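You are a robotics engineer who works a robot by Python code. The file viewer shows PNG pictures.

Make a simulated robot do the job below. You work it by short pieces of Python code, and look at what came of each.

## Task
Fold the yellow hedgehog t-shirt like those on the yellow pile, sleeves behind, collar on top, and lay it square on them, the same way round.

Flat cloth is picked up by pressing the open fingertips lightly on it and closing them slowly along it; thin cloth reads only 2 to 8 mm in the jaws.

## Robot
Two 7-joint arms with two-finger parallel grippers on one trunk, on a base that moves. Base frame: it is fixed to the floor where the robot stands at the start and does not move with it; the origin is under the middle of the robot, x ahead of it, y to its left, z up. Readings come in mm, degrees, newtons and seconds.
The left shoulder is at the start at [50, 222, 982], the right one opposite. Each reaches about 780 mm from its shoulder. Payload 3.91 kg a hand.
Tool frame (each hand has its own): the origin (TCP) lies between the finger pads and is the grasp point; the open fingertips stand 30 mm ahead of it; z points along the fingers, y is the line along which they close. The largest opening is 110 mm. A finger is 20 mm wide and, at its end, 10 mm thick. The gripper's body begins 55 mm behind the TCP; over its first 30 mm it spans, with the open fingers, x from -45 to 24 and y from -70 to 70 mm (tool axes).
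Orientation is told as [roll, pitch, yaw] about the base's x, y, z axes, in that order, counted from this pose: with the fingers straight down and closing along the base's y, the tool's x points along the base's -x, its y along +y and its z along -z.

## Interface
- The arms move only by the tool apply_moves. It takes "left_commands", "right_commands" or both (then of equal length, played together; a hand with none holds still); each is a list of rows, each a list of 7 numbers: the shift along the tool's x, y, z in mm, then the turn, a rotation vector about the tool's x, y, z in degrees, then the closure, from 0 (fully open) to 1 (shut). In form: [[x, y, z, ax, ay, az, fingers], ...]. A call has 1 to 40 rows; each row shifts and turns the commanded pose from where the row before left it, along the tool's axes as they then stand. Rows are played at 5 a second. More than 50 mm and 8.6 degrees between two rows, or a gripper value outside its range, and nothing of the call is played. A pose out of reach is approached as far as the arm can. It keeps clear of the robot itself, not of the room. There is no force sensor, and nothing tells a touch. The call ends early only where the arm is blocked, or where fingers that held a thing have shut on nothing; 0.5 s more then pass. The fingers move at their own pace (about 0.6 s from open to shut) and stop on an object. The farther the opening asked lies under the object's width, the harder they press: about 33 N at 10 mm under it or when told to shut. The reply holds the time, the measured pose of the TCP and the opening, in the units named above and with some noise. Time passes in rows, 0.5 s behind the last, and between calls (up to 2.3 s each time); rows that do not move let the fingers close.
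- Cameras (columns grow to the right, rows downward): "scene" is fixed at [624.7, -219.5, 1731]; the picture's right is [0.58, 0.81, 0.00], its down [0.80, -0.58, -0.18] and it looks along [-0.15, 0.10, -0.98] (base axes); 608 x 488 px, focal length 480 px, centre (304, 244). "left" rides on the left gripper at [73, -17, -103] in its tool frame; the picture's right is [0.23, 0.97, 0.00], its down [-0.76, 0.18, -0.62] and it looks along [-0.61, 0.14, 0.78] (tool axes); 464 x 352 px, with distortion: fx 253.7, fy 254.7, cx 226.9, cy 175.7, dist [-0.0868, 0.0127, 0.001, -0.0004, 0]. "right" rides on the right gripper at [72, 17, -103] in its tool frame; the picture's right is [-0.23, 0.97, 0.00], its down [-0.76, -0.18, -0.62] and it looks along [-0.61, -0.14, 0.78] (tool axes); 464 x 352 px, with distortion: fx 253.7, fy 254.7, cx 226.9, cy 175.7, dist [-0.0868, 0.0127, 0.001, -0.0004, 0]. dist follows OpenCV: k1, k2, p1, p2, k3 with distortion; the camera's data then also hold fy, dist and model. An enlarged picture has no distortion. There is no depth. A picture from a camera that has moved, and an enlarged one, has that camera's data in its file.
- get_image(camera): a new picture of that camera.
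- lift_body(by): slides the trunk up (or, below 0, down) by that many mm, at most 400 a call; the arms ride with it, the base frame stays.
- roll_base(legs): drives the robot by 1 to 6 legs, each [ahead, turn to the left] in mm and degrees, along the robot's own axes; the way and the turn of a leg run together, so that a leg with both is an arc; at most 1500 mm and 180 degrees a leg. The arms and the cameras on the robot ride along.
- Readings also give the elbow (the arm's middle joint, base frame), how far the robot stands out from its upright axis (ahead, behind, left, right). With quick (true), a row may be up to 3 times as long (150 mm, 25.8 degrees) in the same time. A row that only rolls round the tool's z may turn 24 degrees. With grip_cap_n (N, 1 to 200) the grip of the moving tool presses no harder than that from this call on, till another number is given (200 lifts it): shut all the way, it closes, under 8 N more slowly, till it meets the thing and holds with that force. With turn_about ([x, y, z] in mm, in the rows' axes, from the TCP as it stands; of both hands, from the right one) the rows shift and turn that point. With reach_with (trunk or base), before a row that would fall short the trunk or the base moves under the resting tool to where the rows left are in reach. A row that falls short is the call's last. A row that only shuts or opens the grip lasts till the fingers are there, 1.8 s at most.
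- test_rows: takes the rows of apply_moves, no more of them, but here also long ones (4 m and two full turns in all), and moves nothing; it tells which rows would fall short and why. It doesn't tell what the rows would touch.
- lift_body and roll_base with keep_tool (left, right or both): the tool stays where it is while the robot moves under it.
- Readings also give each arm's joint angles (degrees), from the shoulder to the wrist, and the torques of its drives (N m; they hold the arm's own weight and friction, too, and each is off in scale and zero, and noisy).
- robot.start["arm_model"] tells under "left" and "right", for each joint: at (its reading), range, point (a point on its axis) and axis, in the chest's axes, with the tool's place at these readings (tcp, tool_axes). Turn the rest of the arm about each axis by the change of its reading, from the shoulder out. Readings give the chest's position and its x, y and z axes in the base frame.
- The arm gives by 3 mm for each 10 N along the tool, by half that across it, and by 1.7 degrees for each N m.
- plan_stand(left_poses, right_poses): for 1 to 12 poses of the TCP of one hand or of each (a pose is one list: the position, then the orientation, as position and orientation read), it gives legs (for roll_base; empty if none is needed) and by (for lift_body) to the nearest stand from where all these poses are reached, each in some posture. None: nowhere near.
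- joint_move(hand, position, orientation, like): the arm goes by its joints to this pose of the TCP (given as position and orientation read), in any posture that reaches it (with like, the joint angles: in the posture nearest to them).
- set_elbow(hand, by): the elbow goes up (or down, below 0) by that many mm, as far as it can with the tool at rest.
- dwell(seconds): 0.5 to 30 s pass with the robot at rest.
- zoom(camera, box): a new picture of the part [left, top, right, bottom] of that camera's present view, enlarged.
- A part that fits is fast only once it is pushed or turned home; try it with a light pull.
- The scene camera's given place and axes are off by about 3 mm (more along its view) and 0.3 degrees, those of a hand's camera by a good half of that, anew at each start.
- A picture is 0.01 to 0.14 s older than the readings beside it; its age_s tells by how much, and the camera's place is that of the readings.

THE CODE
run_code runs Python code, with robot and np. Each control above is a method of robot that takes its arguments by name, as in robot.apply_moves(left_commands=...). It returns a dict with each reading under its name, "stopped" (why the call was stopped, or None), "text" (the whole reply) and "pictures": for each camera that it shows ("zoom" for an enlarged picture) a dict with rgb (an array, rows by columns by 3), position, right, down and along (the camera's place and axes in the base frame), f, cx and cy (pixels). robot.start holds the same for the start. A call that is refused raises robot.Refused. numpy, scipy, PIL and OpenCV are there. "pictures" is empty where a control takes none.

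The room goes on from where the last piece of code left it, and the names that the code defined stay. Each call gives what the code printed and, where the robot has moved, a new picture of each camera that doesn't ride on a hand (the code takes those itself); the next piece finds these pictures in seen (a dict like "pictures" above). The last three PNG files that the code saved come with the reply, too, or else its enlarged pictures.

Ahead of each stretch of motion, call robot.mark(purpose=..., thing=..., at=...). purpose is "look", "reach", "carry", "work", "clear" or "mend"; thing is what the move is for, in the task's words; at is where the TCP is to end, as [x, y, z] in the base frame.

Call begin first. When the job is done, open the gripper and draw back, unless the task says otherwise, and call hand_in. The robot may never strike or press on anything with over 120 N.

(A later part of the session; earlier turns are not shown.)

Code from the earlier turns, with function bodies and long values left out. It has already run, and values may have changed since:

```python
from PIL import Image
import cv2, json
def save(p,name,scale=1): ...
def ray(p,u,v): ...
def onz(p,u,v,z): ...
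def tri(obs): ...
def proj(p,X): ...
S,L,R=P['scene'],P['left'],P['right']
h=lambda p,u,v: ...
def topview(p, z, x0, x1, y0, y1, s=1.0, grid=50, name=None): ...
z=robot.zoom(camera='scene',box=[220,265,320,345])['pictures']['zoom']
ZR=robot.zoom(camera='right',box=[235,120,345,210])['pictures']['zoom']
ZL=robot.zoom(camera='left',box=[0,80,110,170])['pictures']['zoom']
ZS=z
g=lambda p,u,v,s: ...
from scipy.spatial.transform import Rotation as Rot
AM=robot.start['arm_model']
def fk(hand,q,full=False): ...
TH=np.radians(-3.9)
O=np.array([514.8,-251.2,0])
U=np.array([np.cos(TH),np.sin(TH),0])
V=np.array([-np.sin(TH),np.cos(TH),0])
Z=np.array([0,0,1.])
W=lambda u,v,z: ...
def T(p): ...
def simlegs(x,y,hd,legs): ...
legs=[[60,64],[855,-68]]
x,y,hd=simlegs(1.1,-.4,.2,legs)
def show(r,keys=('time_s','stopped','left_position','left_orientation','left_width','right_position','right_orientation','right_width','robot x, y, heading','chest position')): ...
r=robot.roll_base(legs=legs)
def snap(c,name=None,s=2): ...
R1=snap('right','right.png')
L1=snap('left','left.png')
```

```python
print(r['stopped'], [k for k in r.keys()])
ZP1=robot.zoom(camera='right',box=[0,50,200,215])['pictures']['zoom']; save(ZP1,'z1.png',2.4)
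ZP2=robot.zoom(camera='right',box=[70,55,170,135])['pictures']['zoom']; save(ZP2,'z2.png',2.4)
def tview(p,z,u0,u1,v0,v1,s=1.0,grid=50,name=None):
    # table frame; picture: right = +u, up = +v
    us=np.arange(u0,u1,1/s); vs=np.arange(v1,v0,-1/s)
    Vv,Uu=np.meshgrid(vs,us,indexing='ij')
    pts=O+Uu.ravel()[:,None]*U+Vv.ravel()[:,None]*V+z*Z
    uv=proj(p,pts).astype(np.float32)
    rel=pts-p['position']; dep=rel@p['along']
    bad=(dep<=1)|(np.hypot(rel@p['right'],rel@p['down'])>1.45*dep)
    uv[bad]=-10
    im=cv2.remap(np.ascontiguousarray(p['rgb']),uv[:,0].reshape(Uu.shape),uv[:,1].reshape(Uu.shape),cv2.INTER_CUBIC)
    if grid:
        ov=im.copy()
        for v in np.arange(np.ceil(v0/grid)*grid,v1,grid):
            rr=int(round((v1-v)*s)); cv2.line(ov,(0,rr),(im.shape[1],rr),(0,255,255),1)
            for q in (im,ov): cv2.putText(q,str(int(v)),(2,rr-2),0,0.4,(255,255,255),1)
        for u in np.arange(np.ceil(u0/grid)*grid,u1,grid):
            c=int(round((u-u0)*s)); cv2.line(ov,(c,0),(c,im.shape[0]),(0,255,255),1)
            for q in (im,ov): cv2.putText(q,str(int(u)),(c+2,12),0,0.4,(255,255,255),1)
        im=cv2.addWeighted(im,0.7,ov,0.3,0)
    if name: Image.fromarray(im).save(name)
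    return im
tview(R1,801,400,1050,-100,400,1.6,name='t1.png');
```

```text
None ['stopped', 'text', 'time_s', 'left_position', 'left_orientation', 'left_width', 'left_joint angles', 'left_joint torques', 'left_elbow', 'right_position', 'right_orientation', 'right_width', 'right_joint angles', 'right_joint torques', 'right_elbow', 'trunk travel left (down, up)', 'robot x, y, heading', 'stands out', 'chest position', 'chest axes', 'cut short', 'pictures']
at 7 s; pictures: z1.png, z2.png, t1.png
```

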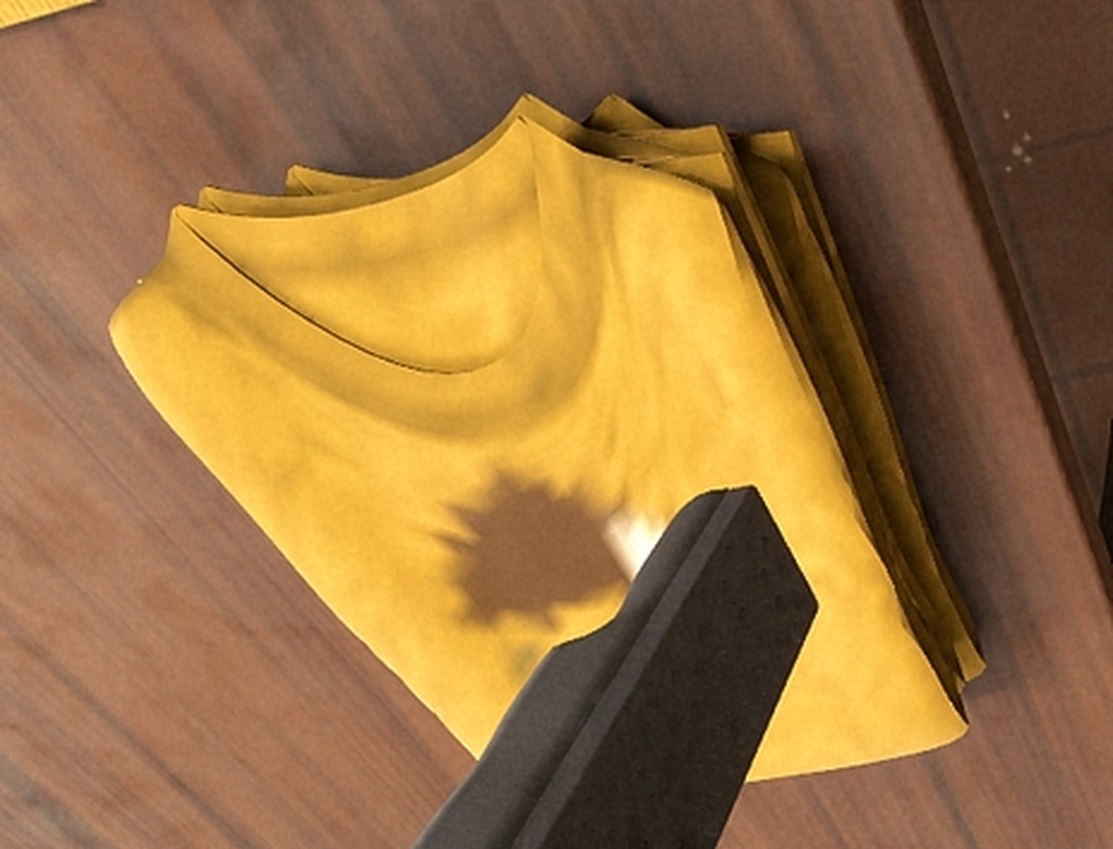

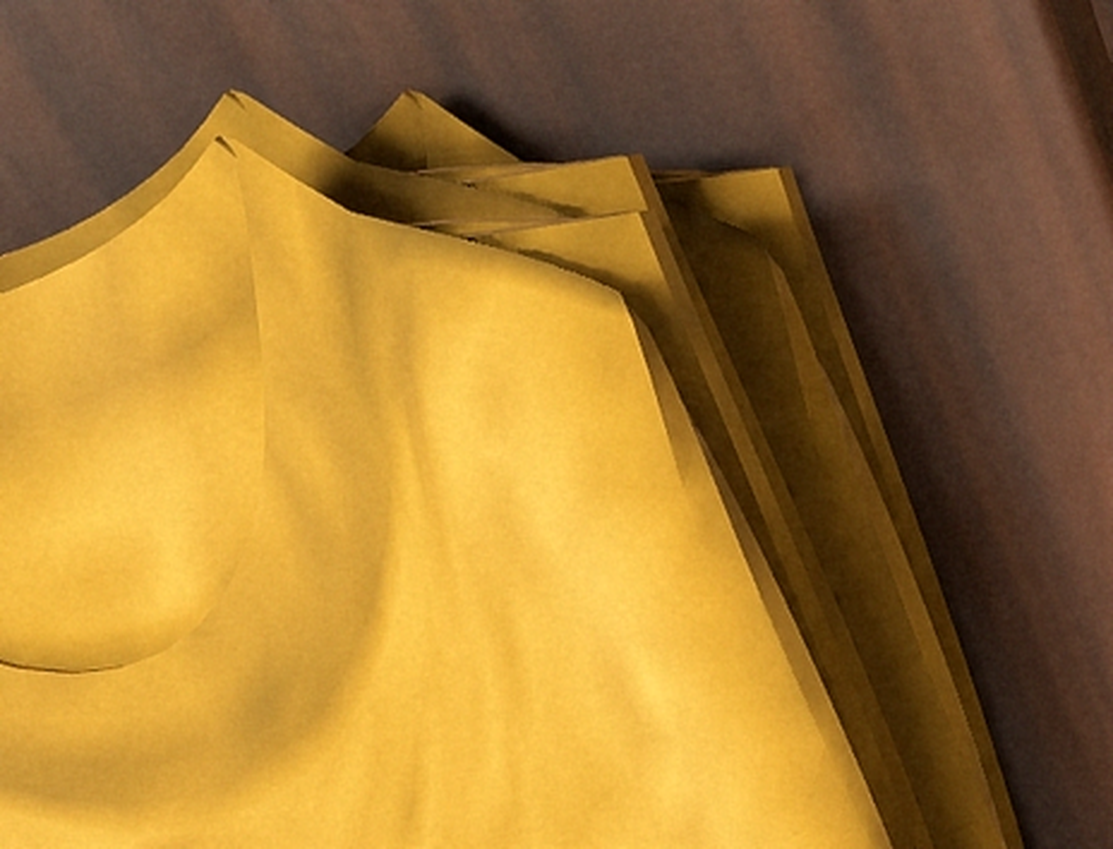

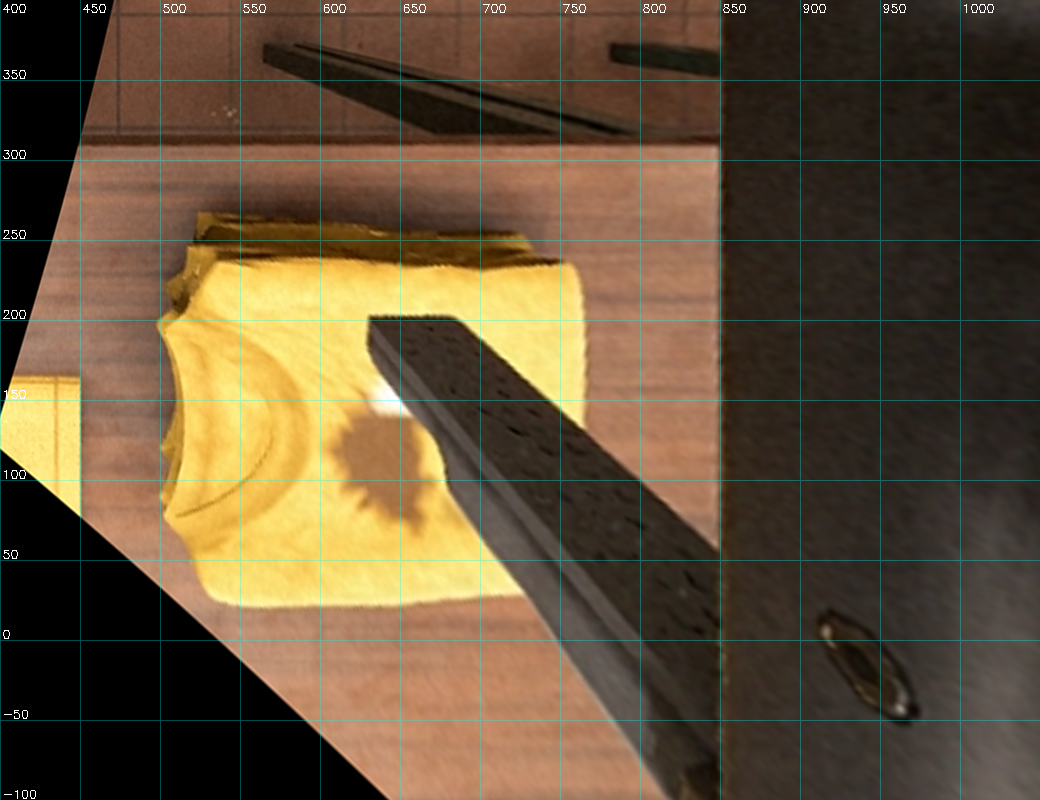

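```python
print('legs',T(onz(*h(R1,425,160),0)).round(),T(onz(*h(R1,443,160),0)).round(),T(onz(*h(L1,237,100),0)).round())
print('table end',T(onz(*h(R1,0,502),801)).round(),T(onz(*h(R1,60,495),801)).round(), T(onz(*h(L1,18,315),801)).round())
print('cabinet',T(onz(*h(L1,597,178),0)).round(),T(onz(*h(L1,680,0),0)).round(),T(onz(*h(L1,527,355),0)).round())
ZS2=robot.zoom(camera='scene',box=[480,440,580,488])['pictures']['zoom']; save(ZS2,'z1.png',2)
print(ZS2['rgb'].shape)
for zz in (832,836,840,844):
    a=onz(*g(ZP1,521,117,2.4),zz); b=onz(*g(ZP1,177,206,2.4),zz); print(zz,T(a).round(1),T(b).round(1),np.linalg.norm(a-b).round(1))
for zz in (804,810,815):
    a=onz(*g(ZP1,614,94,2.4),zz); b=onz(*g(ZP1,294,166,2.4),zz); print(zz,T(a).round(1),T(b).round(1),np.linalg.norm(a-b).round(1))
tview(ZP1,840,470,800,0,310,3,grid=20,name='t1.png');
S1=seen['scene']
tview(S1,804,-80,560,-330,330,1.6,name='t2.png');
```

```text
legs [803. 261.   0.] [813. 301.   0.] [803. 296.   0.]
table end [ 851. -304.  801.] [ 854. -202.  801.] [840. 328. 801.]
cabinet [ 789. 1165.    0.] [ 387. 1190.    0.] [1363. 1172.    0.]
(488, 608, 3)
832 [498.9 211.2 832. ] [498.4 106.  832. ] 105.2
836 [498.4 213.5 836. ] [497.9 109.6 836. ] 104.0
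840 [497.9 215.9 840. ] [497.4 113.2 840. ] 102.7
844 [497.3 218.2 844. ] [496.9 116.7 844. ] 101.5
804 [503.  223.9 804. ] [499.9 122.7 804. ] 101.3
810 [502.2 226.9 810. ] [499.2 127.4 810. ] 99.6
815 [501.5 229.4 815. ] [498.5 131.3 815. ] 98.2
at 7 s; pictures: z1.png, t1.png, t2.png
```

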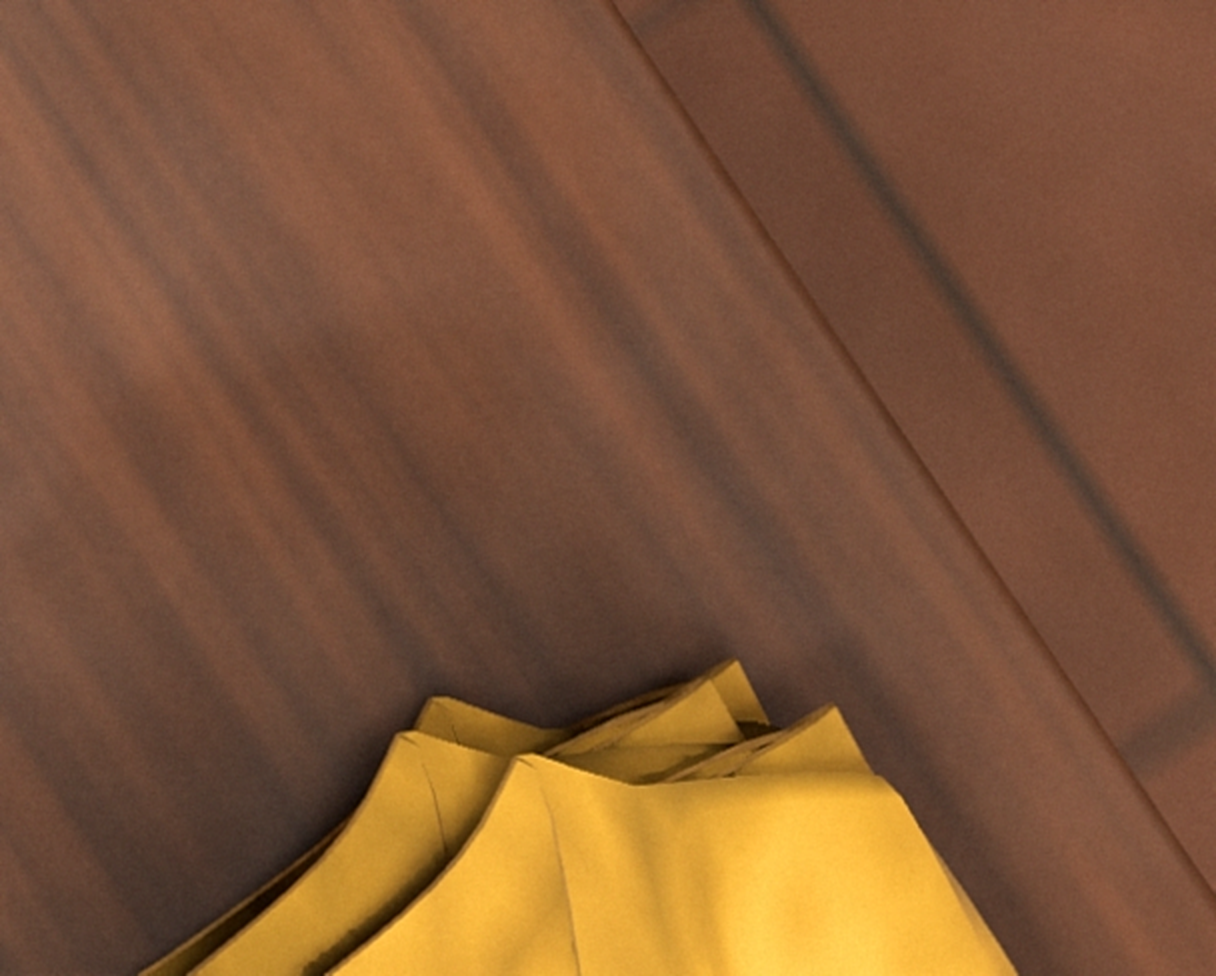

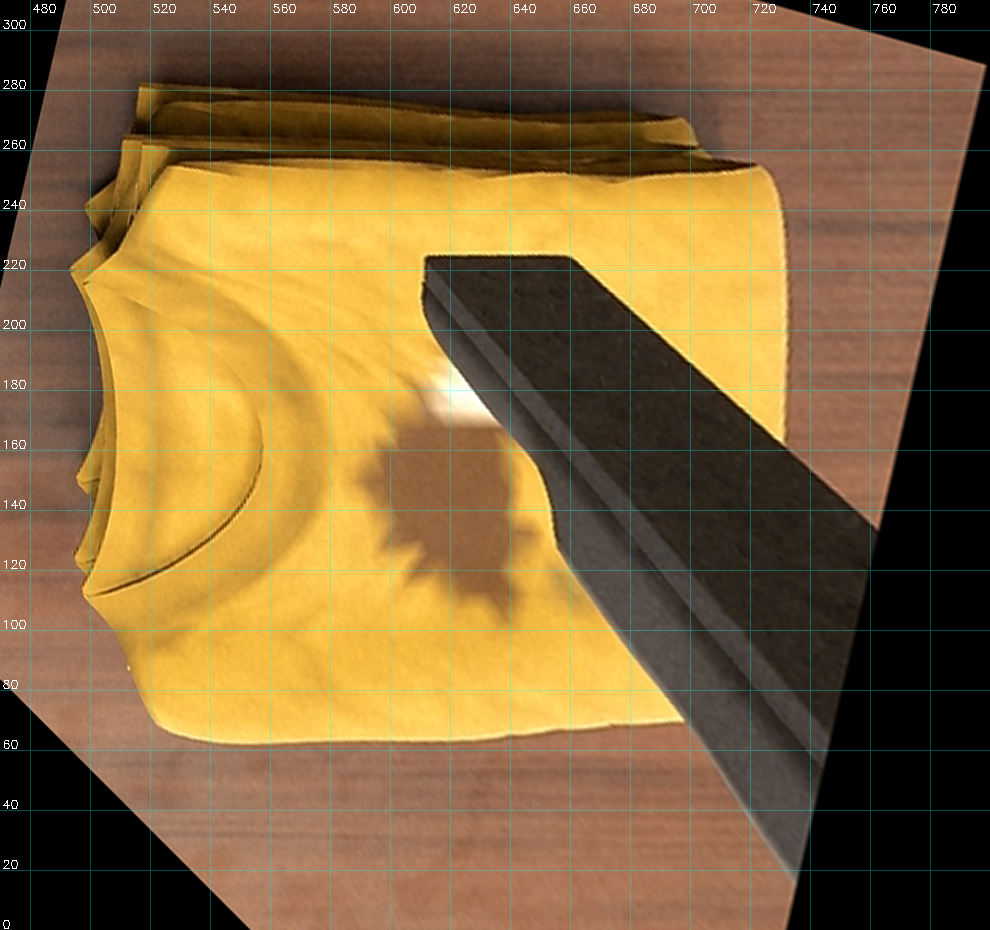

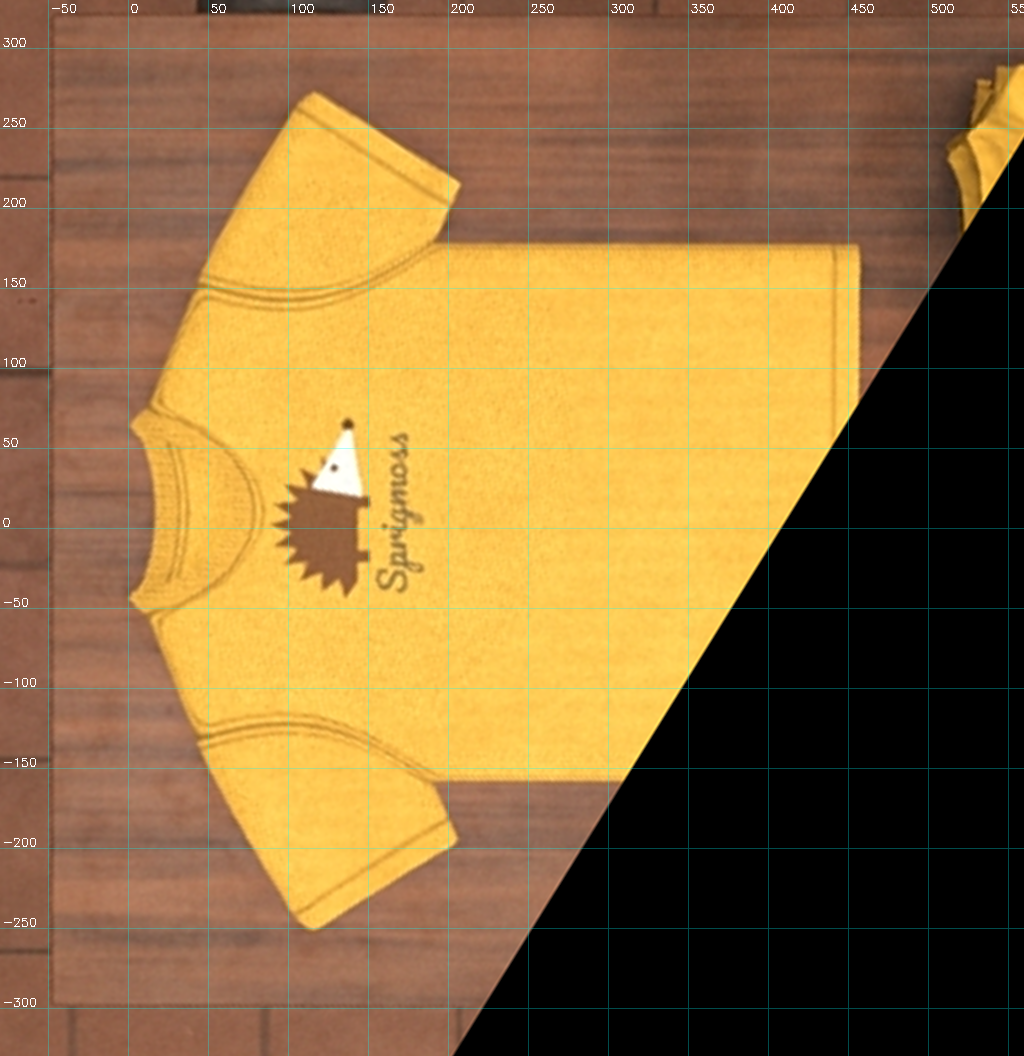

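```python
ZB=robot.zoom(camera='scene',box=[400,80,608,340])['pictures']['zoom']; save(ZB,'z1.png',2)
print(ZB['rgb'].shape)
# pile collar tips: scene (shifted by its offset) against the right camera
Sx=dict(ZS2); Sx['position']=ZS2['position']-10.5*V-6*U
for nm,a,b in [('top tip',(524,755),(521,117)),('mid tip',(403,732),(527,94)),('low tip',(437,697),(614,94)),('top hem',(834,705),(724,152)),('low hem',(736,660),(790,131))]:
    x,e=tri([g(Sx,*a,2),g(ZP1,*b,2.4)]); print(nm,T(x).round(1),e)
```

```text
(488, 608, 3)
top tip [496.3 224.1 854.5] [0.4, 0.4]
mid tip [494.6 216.  832.5] [0.4, 0.4]
low tip [502.4 227.5 811.6] [0.4, 0.4]
top hem [516.2 266.4 849.6] [0.6, 0.6]
low hem [523.1 269.1 808. ] [0.6, 0.6]
at 7 s; pictures: z1.png
```

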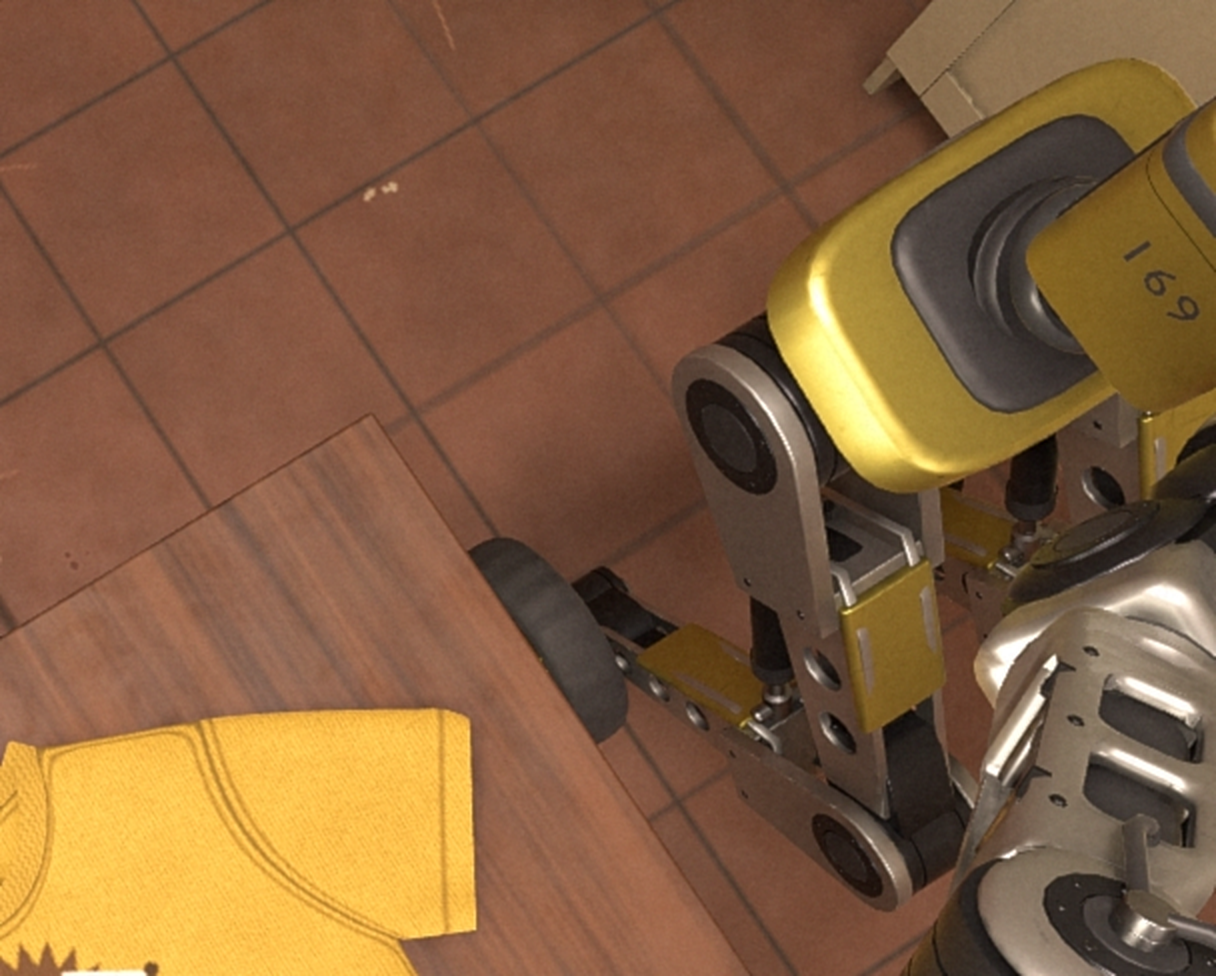

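```python
def inrobot(p,pose):
    x,y,hd=pose; Rz=Rot.from_euler('z',hd,degrees=True).as_matrix()
    q=dict(p); q['position']=Rz.T@(p['position']-10.5*V-3*U-np.array([x,y,0]))
    for k in('right','down','along'): q[k]=Rz.T@p[k]
    return q
Bq=inrobot(ZB,(742.1,436,-3.7))
def ony(p,u,v,y):
    o,d=ray(p,u,v); return o+d*(y-o[1])/d[1]
for nm,px in [('hip',(730,435)),('knee',(848,858)),('pelvis front-right low',(905,490)),('pelvis rear-right',(770,300)),('pelvis rear-left',(1140,60)),('chest low front',(1140,410))]:
    print(nm,[ony(*g(Bq,*px,2),y).round() for y in (-170,-150,-120)] , ony(*g(Bq,*px,2),150).round())
Sq=inrobot(S,(0,0,0))
print('knee tri',tri([g(Bq,848,858,2),h(Sq,466,370)]))
print('pelvis tri',tri([g(Bq,905,490,2),h(Sq,335,135)]))
```

```text
hip [array([-125., -170.,  667.]), array([-127., -150.,  625.]), array([-130., -120.,  561.])] [-155.  150.  -10.]
knee [array([ 164., -170.,  429.]), array([ 174., -150.,  377.]), array([ 189., -120.,  299.])] [ 319.  150. -401.]
pelvis front-right low [array([ -45., -170.,  797.]), array([ -44., -150.,  760.]), array([ -42., -120.,  704.])] [-24. 150. 202.]
pelvis rear-right [array([-169., -170.,  801.]), array([-173., -150.,  763.]), array([-179., -120.,  708.])] [-228.  150.  208.]
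pelvis rear-left [array([-141., -170., 1116.]), array([-144., -150., 1091.]), array([-148., -120., 1054.])] [-182.  150.  724.]
chest low front [array([ -27., -170.,  994.]), array([ -25., -150.,  964.]), array([ -22., -120.,  920.])] [  5. 150. 524.]
knee tri (array([ 166.9, -156.8,  405. ]), [4.3, 4.3])
pelvis tri (array([ -42. , -135.1,  729.5]), [1.5, 1.5])
at 7 s; pictures: none, as the robot has not moved
```

```python
legs=[[118,-90.2],[80,0]]
x,y,hd=simlegs(742.1,436,-3.7,legs); print(x,y,hd,T([x,y]))
robot.mark(purpose='reach',thing='yellow hedgehog t-shirt',at=[round(x+340*np.cos(np.radians(hd))-39*np.sin(np.radians(hd))),round(y+340*np.sin(np.radians(hd))+39*np.cos(np.radians(hd))),1127])
r=robot.roll_base(legs=legs); print(r['text'],r['stopped']); last=r
print(T(r['chest position']))
R2=snap('right','right.png'); L2=snap('left','left.png')
```

```text
806.6035013396048 276.2880424367198 -93.89999999999962 [255.25051327 546.11362717   0.        ]
time_s: 12.6
left_position: [816.3, -64.8, 1126.8]
left_orientation: [-0.1, 0.0, -94.6]
left_width: 110.0
left_joint angles: [155.1, 12.6, -114.0, 78.3, -28.3, 100.8, -122.5]
left_joint torques: [10.35, 1.0, 2.27, -4.94, 0.11, 0.0, -0.04]
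left_elbow: [1059.0, 74.0, 1245.0]
right_position: [467.1, -42.7, 1063.5]
right_orientation: [0.1, -0.1, -94.5]
right_width: 110.0
right_joint angles: [-8.5, 131.1, 35.0, 98.9, -45.2, 101.6, -150.1]
right_joint torques: [5.89, 5.81, 4.32, -3.06, 0.11, 0.03, -0.13]
right_elbow: [360.0, 216.0, 1181.0]
trunk travel left (down, up): [-224.0, 259.0]
robot x, y, heading: [804.5, 278.4, -94.5]
stands out: [390.0, 290.0, 340.0, 510.0]
chest position: [805.2, 276.7, 981.7]
chest axes: [[-0.0802, -0.9968, -0.0002], [0.9968, -0.0802, 0.0], [0.0, -0.0002, 1.0]] None
[253.82224263 546.42917121 981.7       ]
at 13 s; pictures: scene, right.png, left.png
```

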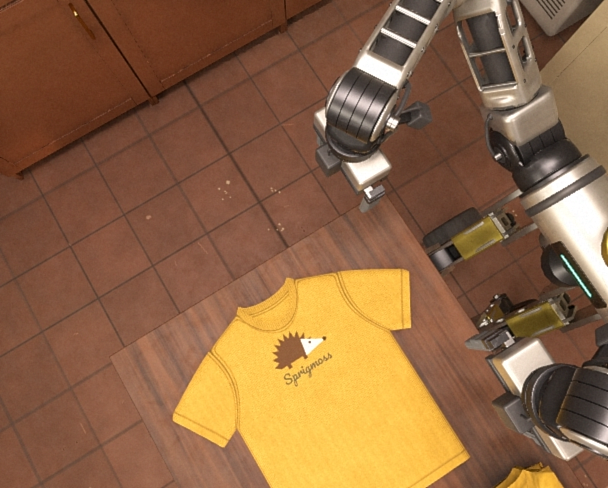

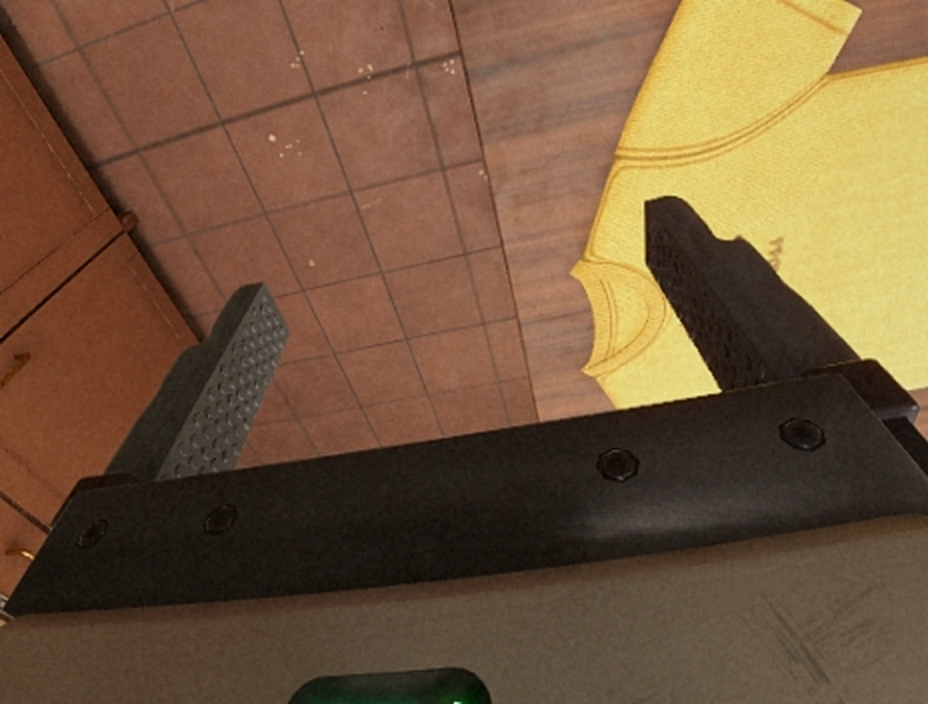

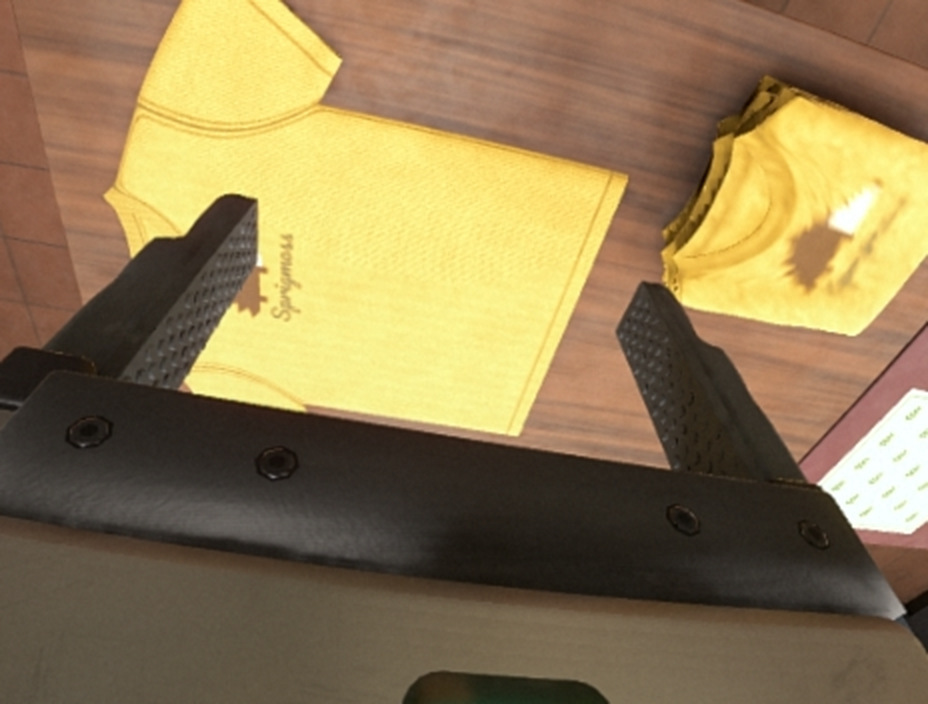

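```python
tview(L2,804,-80,860,-220,330,1.3,name='t1.png')
tview(R2,804,-80,400,-220,330,1.5,name='t2.png')
ZP3=robot.zoom(camera='left',box=[315,25,464,180])['pictures']['zoom']; save(ZP3,'z1.png',2.4)
ZL3=robot.zoom(camera='left',box=[45,10,185,120])['pictures']['zoom']
ZR3=robot.zoom(camera='right',box=[275,0,445,150])['pictures']['zoom']
ZL4=robot.zoom(camera='left',box=[220,70,330,230])['pictures']['zoom']
```

```text
at 13 s; pictures: t1.png, t2.png, z1.png
```

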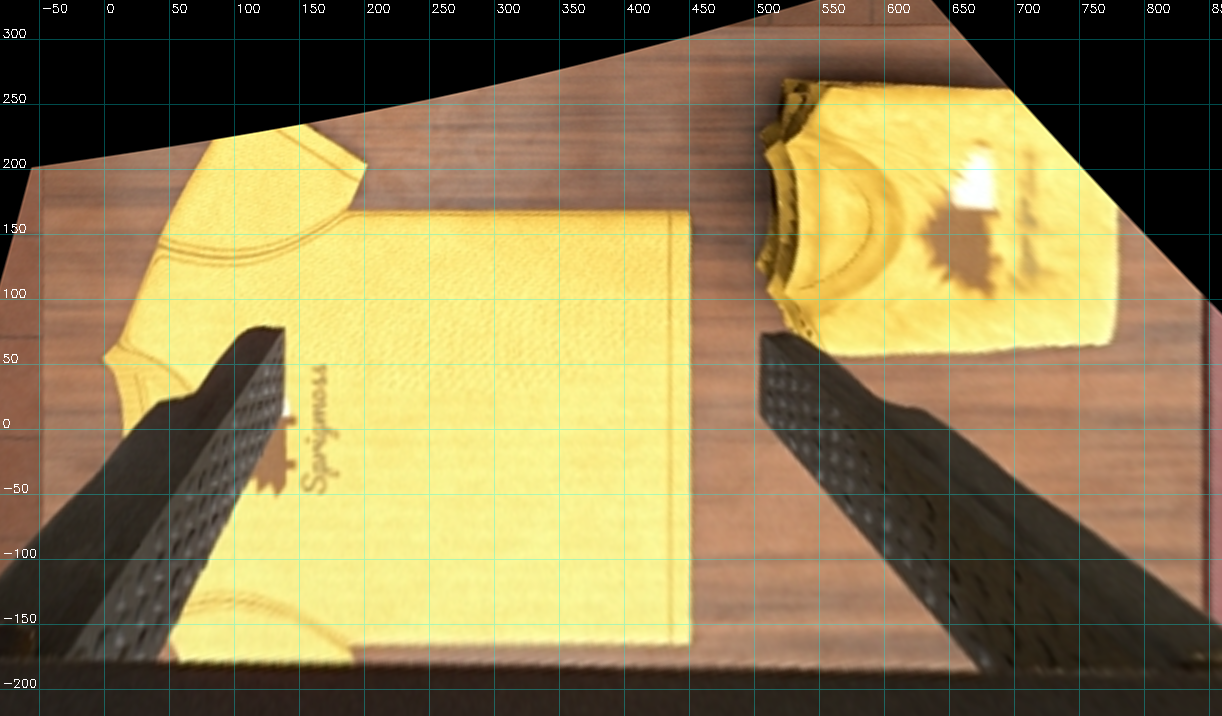

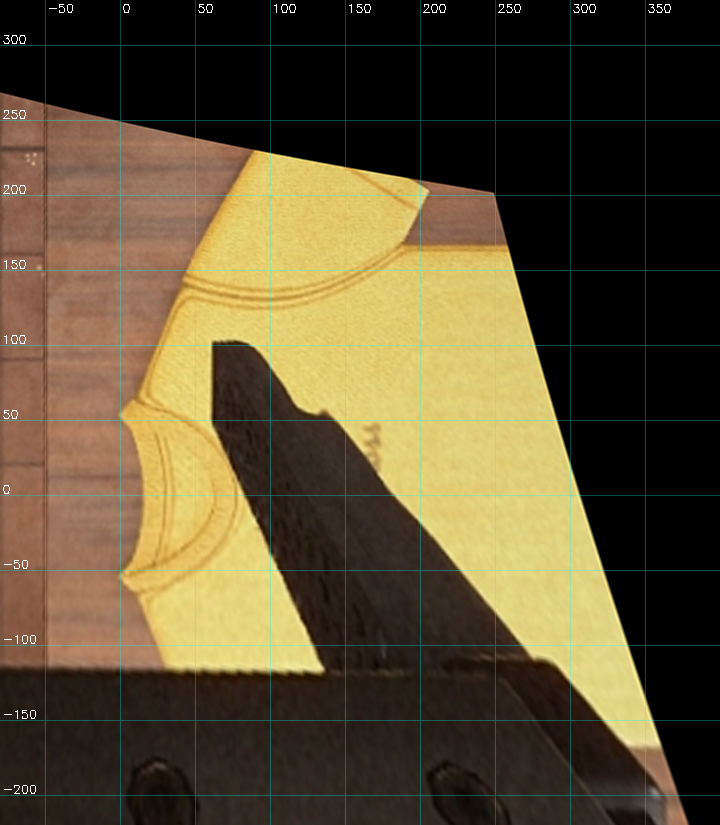

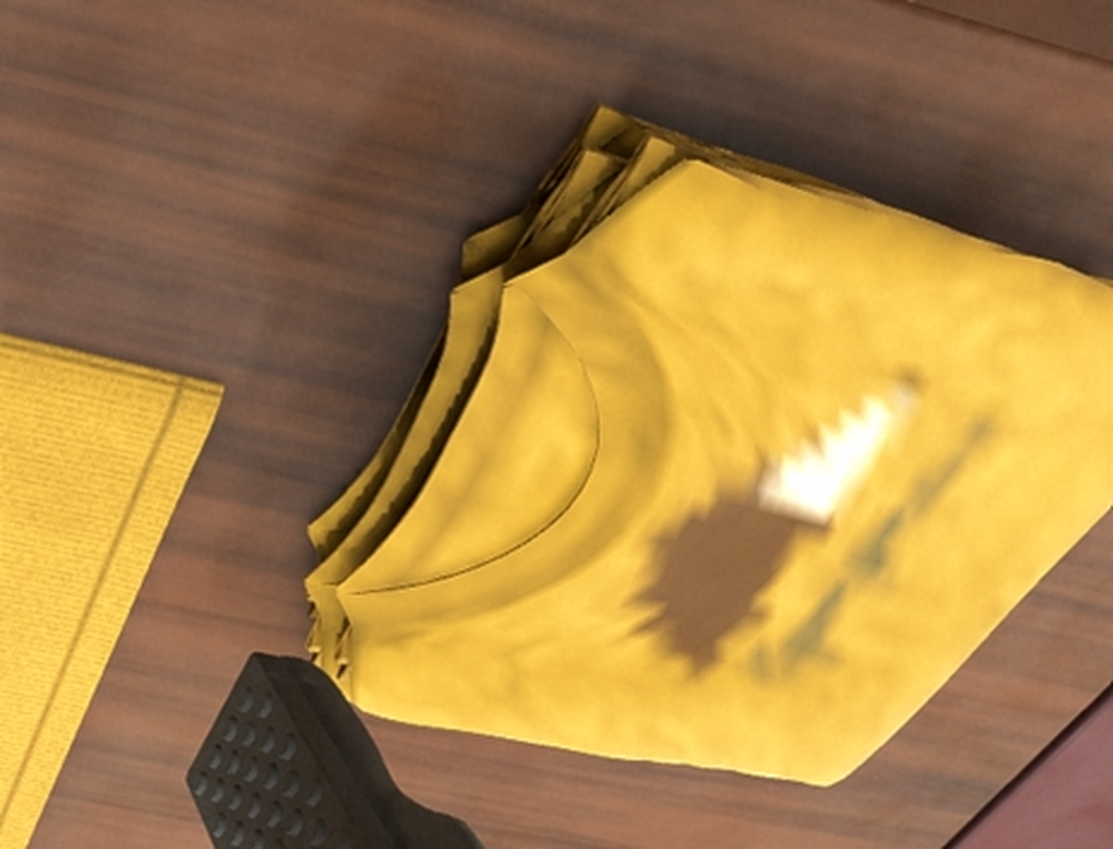

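```python
for nm,a,b in [('top tip near',(507,285),(521,117)),('top tip far',(338,590),(177,206)),('low tip near',(463,243),(614,94)),('mid tip near',(452,291),(527,94)),('shoulder near',(695,159),(714,192)),('top hem',(650,136),(724,152)),('low hem',(600,105),(790,131)),('spike',(625,603),(432,540)),('spike top',(668,520),(500,465)),('shoulder far',(358,708),(109,325))]:
    x,e=tri([g(ZP3,*a,2.4),g(ZP1,*b,2.4)]); print(nm,T(x).round(1),e)
a=tview(ZP1,860,470,760,50,300,3,grid=20); b=tview(ZP3,860,470,760,50,300,3,grid=20)
Image.fromarray(np.hstack([a,b])).save('t1.png')
a=tview(ZL3,804,-20,230,20,240,3,grid=20); b=tview(ZR3,804,-20,230,20,240,3,grid=20)
Image.fromarray(np.hstack([a,b])).save('t2.png')
```

```text
top tip near [495.6 224.7 854.3] [0.5, 0.5]
top tip far [495.4 125.9 853.8] [0.3, 0.3]
low tip near [502.2 226.4 808.3] [0.4, 0.4]
mid tip near [493.8 216.2 831.5] [0.6, 0.6]
shoulder near [521.5 265.1 861.4] [0.0, 0.0]
top hem [515.6 266.5 847.9] [0.5, 0.5]
low hem [522.5 269.1 805.9] [0.6, 0.6]
spike [590.1 141.9 864.1] [6.2, 6.2]
spike top [574.5 175.5 869.6] [1.0, 1.0]
shoulder far [518.2  89.9 861.5] [1.3, 1.3]
at 13 s; pictures: t1.png, t2.png
```

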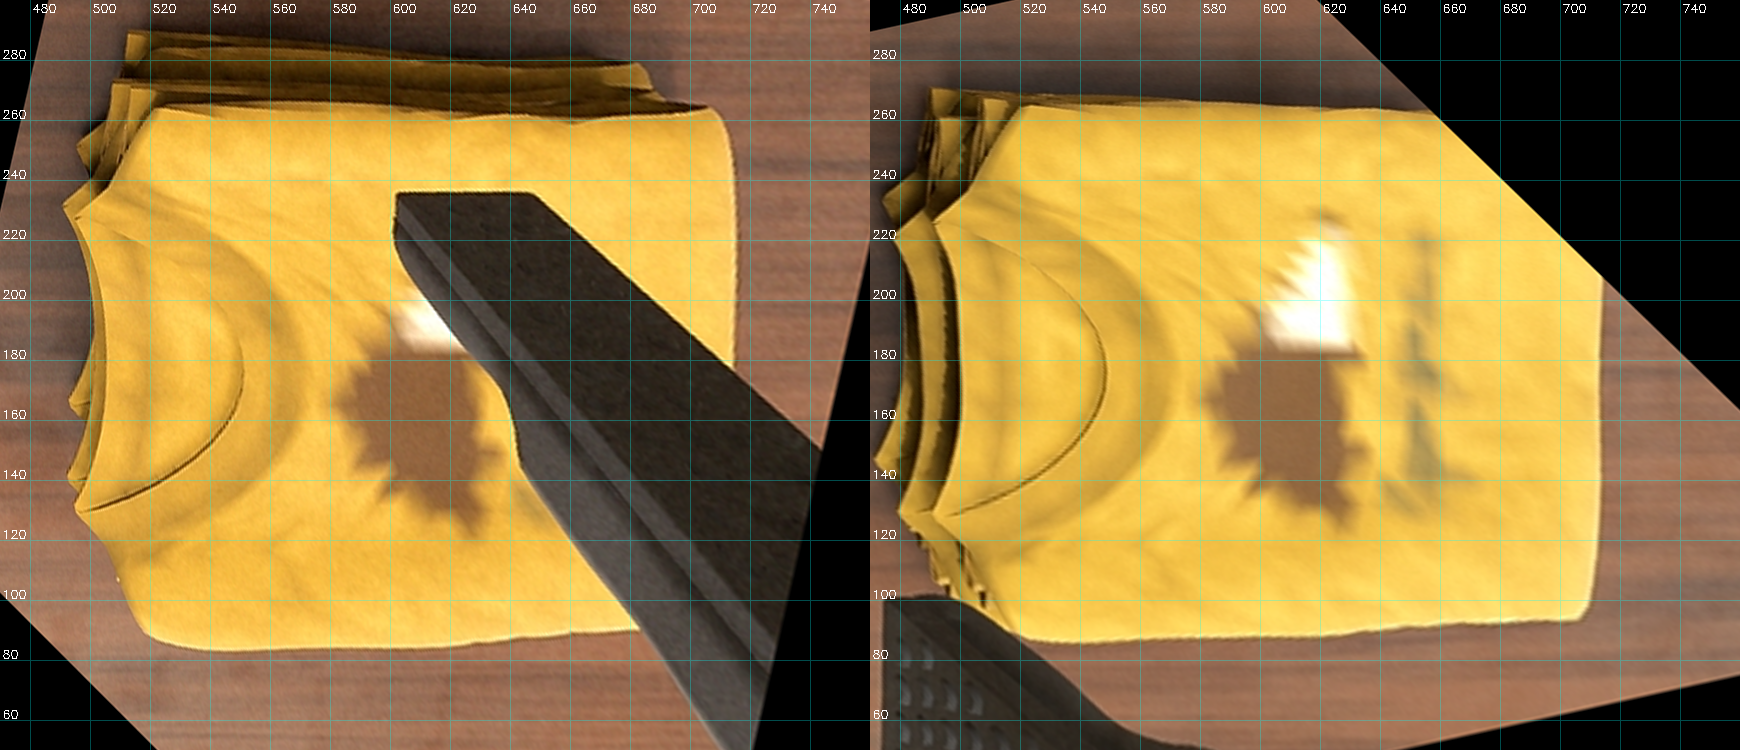

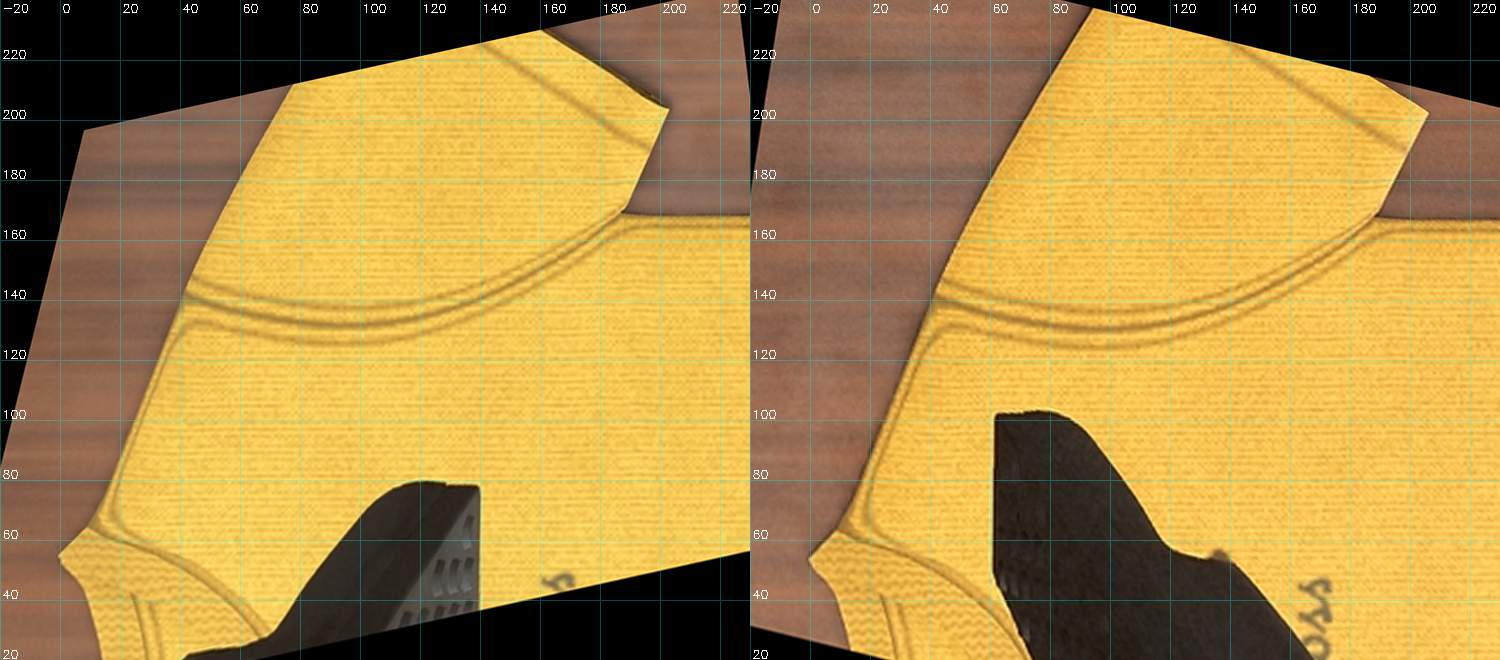

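```python
R0=np.diag([-1.,1,-1])
def RofO(o): return Rot.from_euler('xyz',o,degrees=True).as_matrix()@R0
def OofR(Rm): return Rot.from_matrix(Rm@R0.T).as_euler('xyz',degrees=True)
FACE=np.degrees(TH)-90
def Rt(yaw,tu=0,tv=0):
    # yaw counted from facing the table; tu/tv: the wrist leans toward +u/+v by that many degrees
    return Rot.from_rotvec(np.radians(tu)*V-np.radians(tv)*U).as_matrix()@RofO([0,0,FACE+yaw])
CMD={}
def sync(r,hands=('left','right')):
    for hd in hands:
        gg=CMD[hd][2] if hd in CMD else 0.0
        CMD[hd]=(np.array(r[hd+'_position'],float),RofO(r[hd+'_orientation']),gg)
sync(last)
G=lambda w: float(np.clip(1-w/110,0,1))
def rows_of(hd,poses):
    p,Rm,_=CMD[hd]; out=[]
    for p2,R2,g2 in poses:
        d=Rm.T@(p2-p); w=Rot.from_matrix(Rm.T@R2).as_rotvec(degrees=True)
        out.append([float(x) for x in (*d,*w,g2)]); p,Rm=p2,R2
    return out
def ease(n,a=0.25):
    t=(np.arange(n)+.5)/n; s=np.minimum(1,np.minimum(t,1-t)/a) if a>0 else np.ones(n)
    return np.cumsum(s)/s.sum()
def line(a,b,n,e=0.25,bez=None):
    w=Rot.from_matrix(a[1].T@b[1]).as_rotvec(); out=[]
    for s in ease(n,e):
        p=a[0]+(b[0]-a[0])*s if bez is None else (1-s)**2*a[0]+2*s*(1-s)*bez+s*s*b[0]
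        out.append((p,a[1]@Rot.from_rotvec(w*s).as_matrix(),a[2]+(b[2]-a[2])*s))
    return out
def kw_of(Lp,Rp):
    kw={}
    if Lp: kw['left_commands']=rows_of('left',Lp)
    if Rp: kw['right_commands']=rows_of('right',Rp)
    return kw
def test(Lp=None,Rp=None):
    kw=kw_of(Lp,Rp)
    for k,v in kw.items():
        a=np.array(v); print(k,len(a),'max step',np.linalg.norm(a[:,:3],axis=1).max().round(1),np.linalg.norm(a[:,3:6],axis=1).max().round(1))
    print(robot.test_rows(**kw)['text'])
def state(r):
    print('t',r['time_s'],'stopped',r['stopped'],'chest',T(r['chest position']).round(1))
    for hd in('left','right'):
        p=np.array(r[hd+'_position']); e=Rot.from_matrix(RofO(r[hd+'_orientation'])@CMD[hd][1].T).as_rotvec(degrees=True)
        print(' ',hd,T(p).round(1),'cmd',T(CMD[hd][0]).round(1),'rot err',e.round(1),'w',r[hd+'_width'],'q',r[hd+'_joint angles'],'tau',r[hd+'_joint torques'],'elbow',T(r[hd+'_elbow']).round())
def go(Lp=None,Rp=None,**k):
    global last
    r=robot.apply_moves(**kw_of(Lp,Rp),**k); last=r
    if Lp: CMD['left']=Lp[-1]
    if Rp: CMD['right']=Rp[-1]
    state(r)
    extra={k:v for k,v in r.items() if k not in robot.start}
    if extra: print(extra)
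    return r
wl=lambda p:[round(float(x)) for x in p]
F1=90.5; UL=437; UR=42; W0=46
gl=(W(UL,F1,856),Rt(90),G(W0)); gr=(W(UR,F1,856),Rt(-90),G(W0))
Lp=line(CMD['left'],gl,15,0.2,bez=W(UL,F1,1000)); Rp=line(CMD['right'],gr,15,0.2,bez=W(UR,F1,980))
test(Lp,Rp)
# whole first fold, as a reach test
def pair(v,z,tv=0,gg=1): return (W(UL,v,z),Rt(90,0,tv),gg),(W(UR,v,z),Rt(-90,0,tv),gg)
seq=[pair(F1,832),pair(0,1030),pair(235,840,25),pair(45,832),pair(250,1030),pair(55,840,-20)]
print(robot.test_rows(**kw_of(Lp+[s[0] for s in seq],Rp+[s[1] for s in seq]))['text'])
```

```text
left_commands 15 max step 34.0 7.6
right_commands 15 max step 26.2 7.5
every row is in reach
left hand would fall short: row 18 (row 18: joint 4 at its end (1 is at the shoulder); short by 30.0 mm and 3.0 degrees; another posture of the arm reaches the last pose; with reach_with the robot looks for a place from which the rows are in reach)
right hand would fall short: row 17, 18, 21 (row 17: joint 1, 2 at its end (1 is at the shoulder); short by 74.0 mm and 0.0 degrees; another posture of the arm reaches the last pose; with reach_with the robot looks for a place from which the rows are in reach)
at 13 s; pictures: scene
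```

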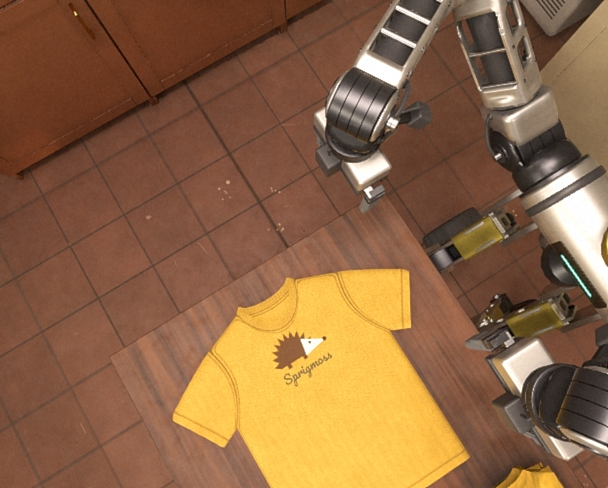

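```python
from scipy.optimize import least_squares
def chest(r): return np.array(r['chest position'],float),np.array(r['chest axes'],float).T
def ik(hd,p,Rm,q0,ch=None,elb=None,wq=0.02):
    c,Ac=ch or chest(last)
    pl=Ac.T@(p-c); Rl=Ac.T@Rm; rg=np.array(AM[hd]['range'])
    def f(q):
        t,A,pts,_=fk(hd,q,True)
        e=[t-pl,Rot.from_matrix(A@Rl.T).as_rotvec(degrees=True)*3,wq*(q-q0)]
        if elb is not None: e.append([0.1*(pts[3][2]-elb)])
        return np.concatenate(e)
    s=least_squares(f,np.clip(q0,rg[:,0]+2.1,rg[:,1]-2.1),bounds=(rg[:,0]+2,rg[:,1]-2))
    t,A,pts,_=fk(hd,s.x,True)
    return s.x,np.linalg.norm(s.fun[:6]),(Ac@pts.T).T+c
c,Ac=chest(last)
print('fk check',T(Ac@fk('right',last['right_joint angles'])[0]+c),T(last['right_position']))
for yaw in (90,-90):
  for elb in (0,60,120):
    q=np.array([100,45,-70*-1,80,45,90,100 if yaw==90 else -90.])
    print('yaw',yaw,'elbow',elb)
    best=None
    for j3 in (-80,80):
      for j5 in(-30,30):
        q0=q.copy(); q0[2]=j3; q0[4]=j5
        s=ik('right',W(UR,F1,870),Rt(yaw),q0,elb=elb)
        if best is None or s[1]<best[1]: best=s
    q=best[0]
    for v,z,tv in [(F1,870,0),(F1,832,0),(0,1030,0),(195,840,20),(20,832,0),(225,1030,0),(25,840,-20)]:
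        q,e,pts=ik('right',W(UR,v,z),Rt(yaw,0,tv),q,elb=elb+(z-832)*.5); print('  ',v,z,q.round(),round(e,1),T(pts[3]).round())
```

```text
fk check [ -62.03183032  204.74314285 1063.25386803] [ -61.7707282   204.77284277 1063.5       ]
yaw 90 elbow 0
   90.5 870 [ 94.  45. -81.  98. -86. 102. 142.] 0.0 [-169.  278. 1000.]
   90.5 832 [ 89.  46. -81.  99. -89.  98. 142.] 0.0 [-172.  280.  982.]
   0 1030 [115.  21. -89.  47. -79. 113. 117.] 0.4 [ -62.  243. 1103.]
   195 840 [  90.   64.  -81.  139. -102.   91.  164.] 0.0 [-229.  353.  986.]
   20 832 [ 89.  36. -81.  78. -92.  98. 131.] 0.0 [-130.  248.  982.]
   225 1030 [124.  52. -82. 111. -55. 113. 158.] 0.3 [-193.  339. 1096.]
   25 840 [ 92.  25. -85.  54. -82. 113. 121.] 0.1 [-78. 221. 991.]
yaw 90 elbow 60
   90.5 870 [ 112.   45. -105.   98.  -75.   89.  140.] 0.0 [-167.  290. 1060.]
   90.5 832 [ 107.   45. -105.   99.  -79.   85.  141.] 0.0 [-169.  286. 1042.]
   0 1030 [ 125.   19. -115.   47.  -58.  104.  114.] 0.0 [ -53.  260. 1140.]
   195 840 [ 117.   63. -110.  139.  -98.   78.  166.] 0.0 [-226.  363. 1046.]
   20 832 [ 105.   35. -106.   78.  -76.   85.  130.] 0.0 [-127.  253. 1042.]
   225 1030 [ 143.   51. -105.  111.  -50.  103.  150.] 0.0 [-190.  377. 1140.]
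   25 840 [ 105.   22. -115.   54.  -59.  101.  117.] 0.0 [ -69.  225. 1046.]
yaw 90 elbow 120
   90.5 870 [ 128.   39. -128.   98.  -62.   76.  135.] 0.0 [-145.  302. 1120.]
   90.5 832 [ 123.   39. -128.   99.  -67.   72.  137.] 0.0 [-148.  293. 1102.]
   0 1030 [ 134.   12. -145.   47.  -32.   95.  105.] 0.4 [ -22.  278. 1175.]
   195 840 [ 138.   56. -133.  139.  -94.   66.  167.] 0.0 [-209.  373. 1106.]
   20 832 [ 119.   28. -132.   78.  -58.   72.  124.] 0.0 [-100.  259. 1101.]
   225 1030 [ 165.   42. -134.  111.  -39.   91.  137.] 0.0 [-160.  430. 1200.]
   25 840 [ 115.   14. -145.   54.  -33.   91.  107.] 0.2 [ -33.  229. 1092.]
yaw -90 elbow 0
   90.5 870 [ 94.  45. -81.  98. -86. 102. -38.] 0.0 [-169.  278. 1000.]
   90.5 832 [ 89.  46. -81.  99. -89.  98. -38.] 0.0 [-172.  280.  982.]
   0 1030 [115.  21. -89.  47. -79. 113. -63.] 0.4 [ -62.  243. 1103.]
   195 840 [  90.   64.  -81.  139. -102.   91.  -16.] 0.0 [-229.  353.  986.]
   20 832 [ 89.  36. -81.  78. -92.  98. -49.] 0.0 [-130.  248.  982.]
   225 1030 [124.  52. -82. 111. -55. 113. -22.] 0.3 [-193.  339. 1096.]
   25 840 [ 92.  24. -85.  54. -82. 113. -59.] 0.1 [-78. 221. 991.]
yaw -90 elbow 60
   90.5 870 [ 112.   45. -105.   98.  -75.   89.  -40.] 0.0 [-167.  290. 1060.]
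   90.5 832 [ 107.   45. -105.   99.  -79.   85.  -39.] 0.0 [-169.  286. 1042.]
   0 1030 [ 125.   19. -115.   47.  -58.  104.  -66.] 0.0 [ -53.  260. 1140.]
   195 840 [ 117.   63. -110.  139.  -98.   78.  -14.] 0.0 [-226.  363. 1046.]
   20 832 [ 105.   35. -106.   78.  -76.   85.  -50.] 0.0 [-127.  253. 1042.]
   225 1030 [ 143.   51. -105.  111.  -50.  103.  -30.] 0.0 [-190.  377. 1140.]
   25 840 [ 105.   22. -115.   54.  -59.  101.  -63.] 0.0 [ -69.  225. 1046.]
yaw -90 elbow 120
   90.5 870 [ 128.   39. -128.   98.  -62.   76.  -45.] 0.0 [-145.  302. 1120.]
   90.5 832 [ 123.   39. -128.   99.  -67.   72.  -43.] 0.0 [-148.  293. 1102.]
   0 1030 [ 134.   12. -145.   47.  -32.   95.  -75.] 0.4 [ -22.  278. 1175.]
   195 840 [ 138.   56. -133.  139.  -94.   66.  -13.] 0.0 [-209.  373. 1106.]
   20 832 [ 119.   28. -132.   78.  -58.   72.  -56.] 0.0 [-100.  259. 1101.]
   225 1030 [ 165.   42. -134.  111.  -39.   91.  -43.] 0.0 [-160.  430. 1200.]
   25 840 [ 115.   14. -145.   54.  -33.   91.  -73.] 0.2 [ -33.  229. 1092.]
at 13 s; pictures: none, as the robot has not moved
```

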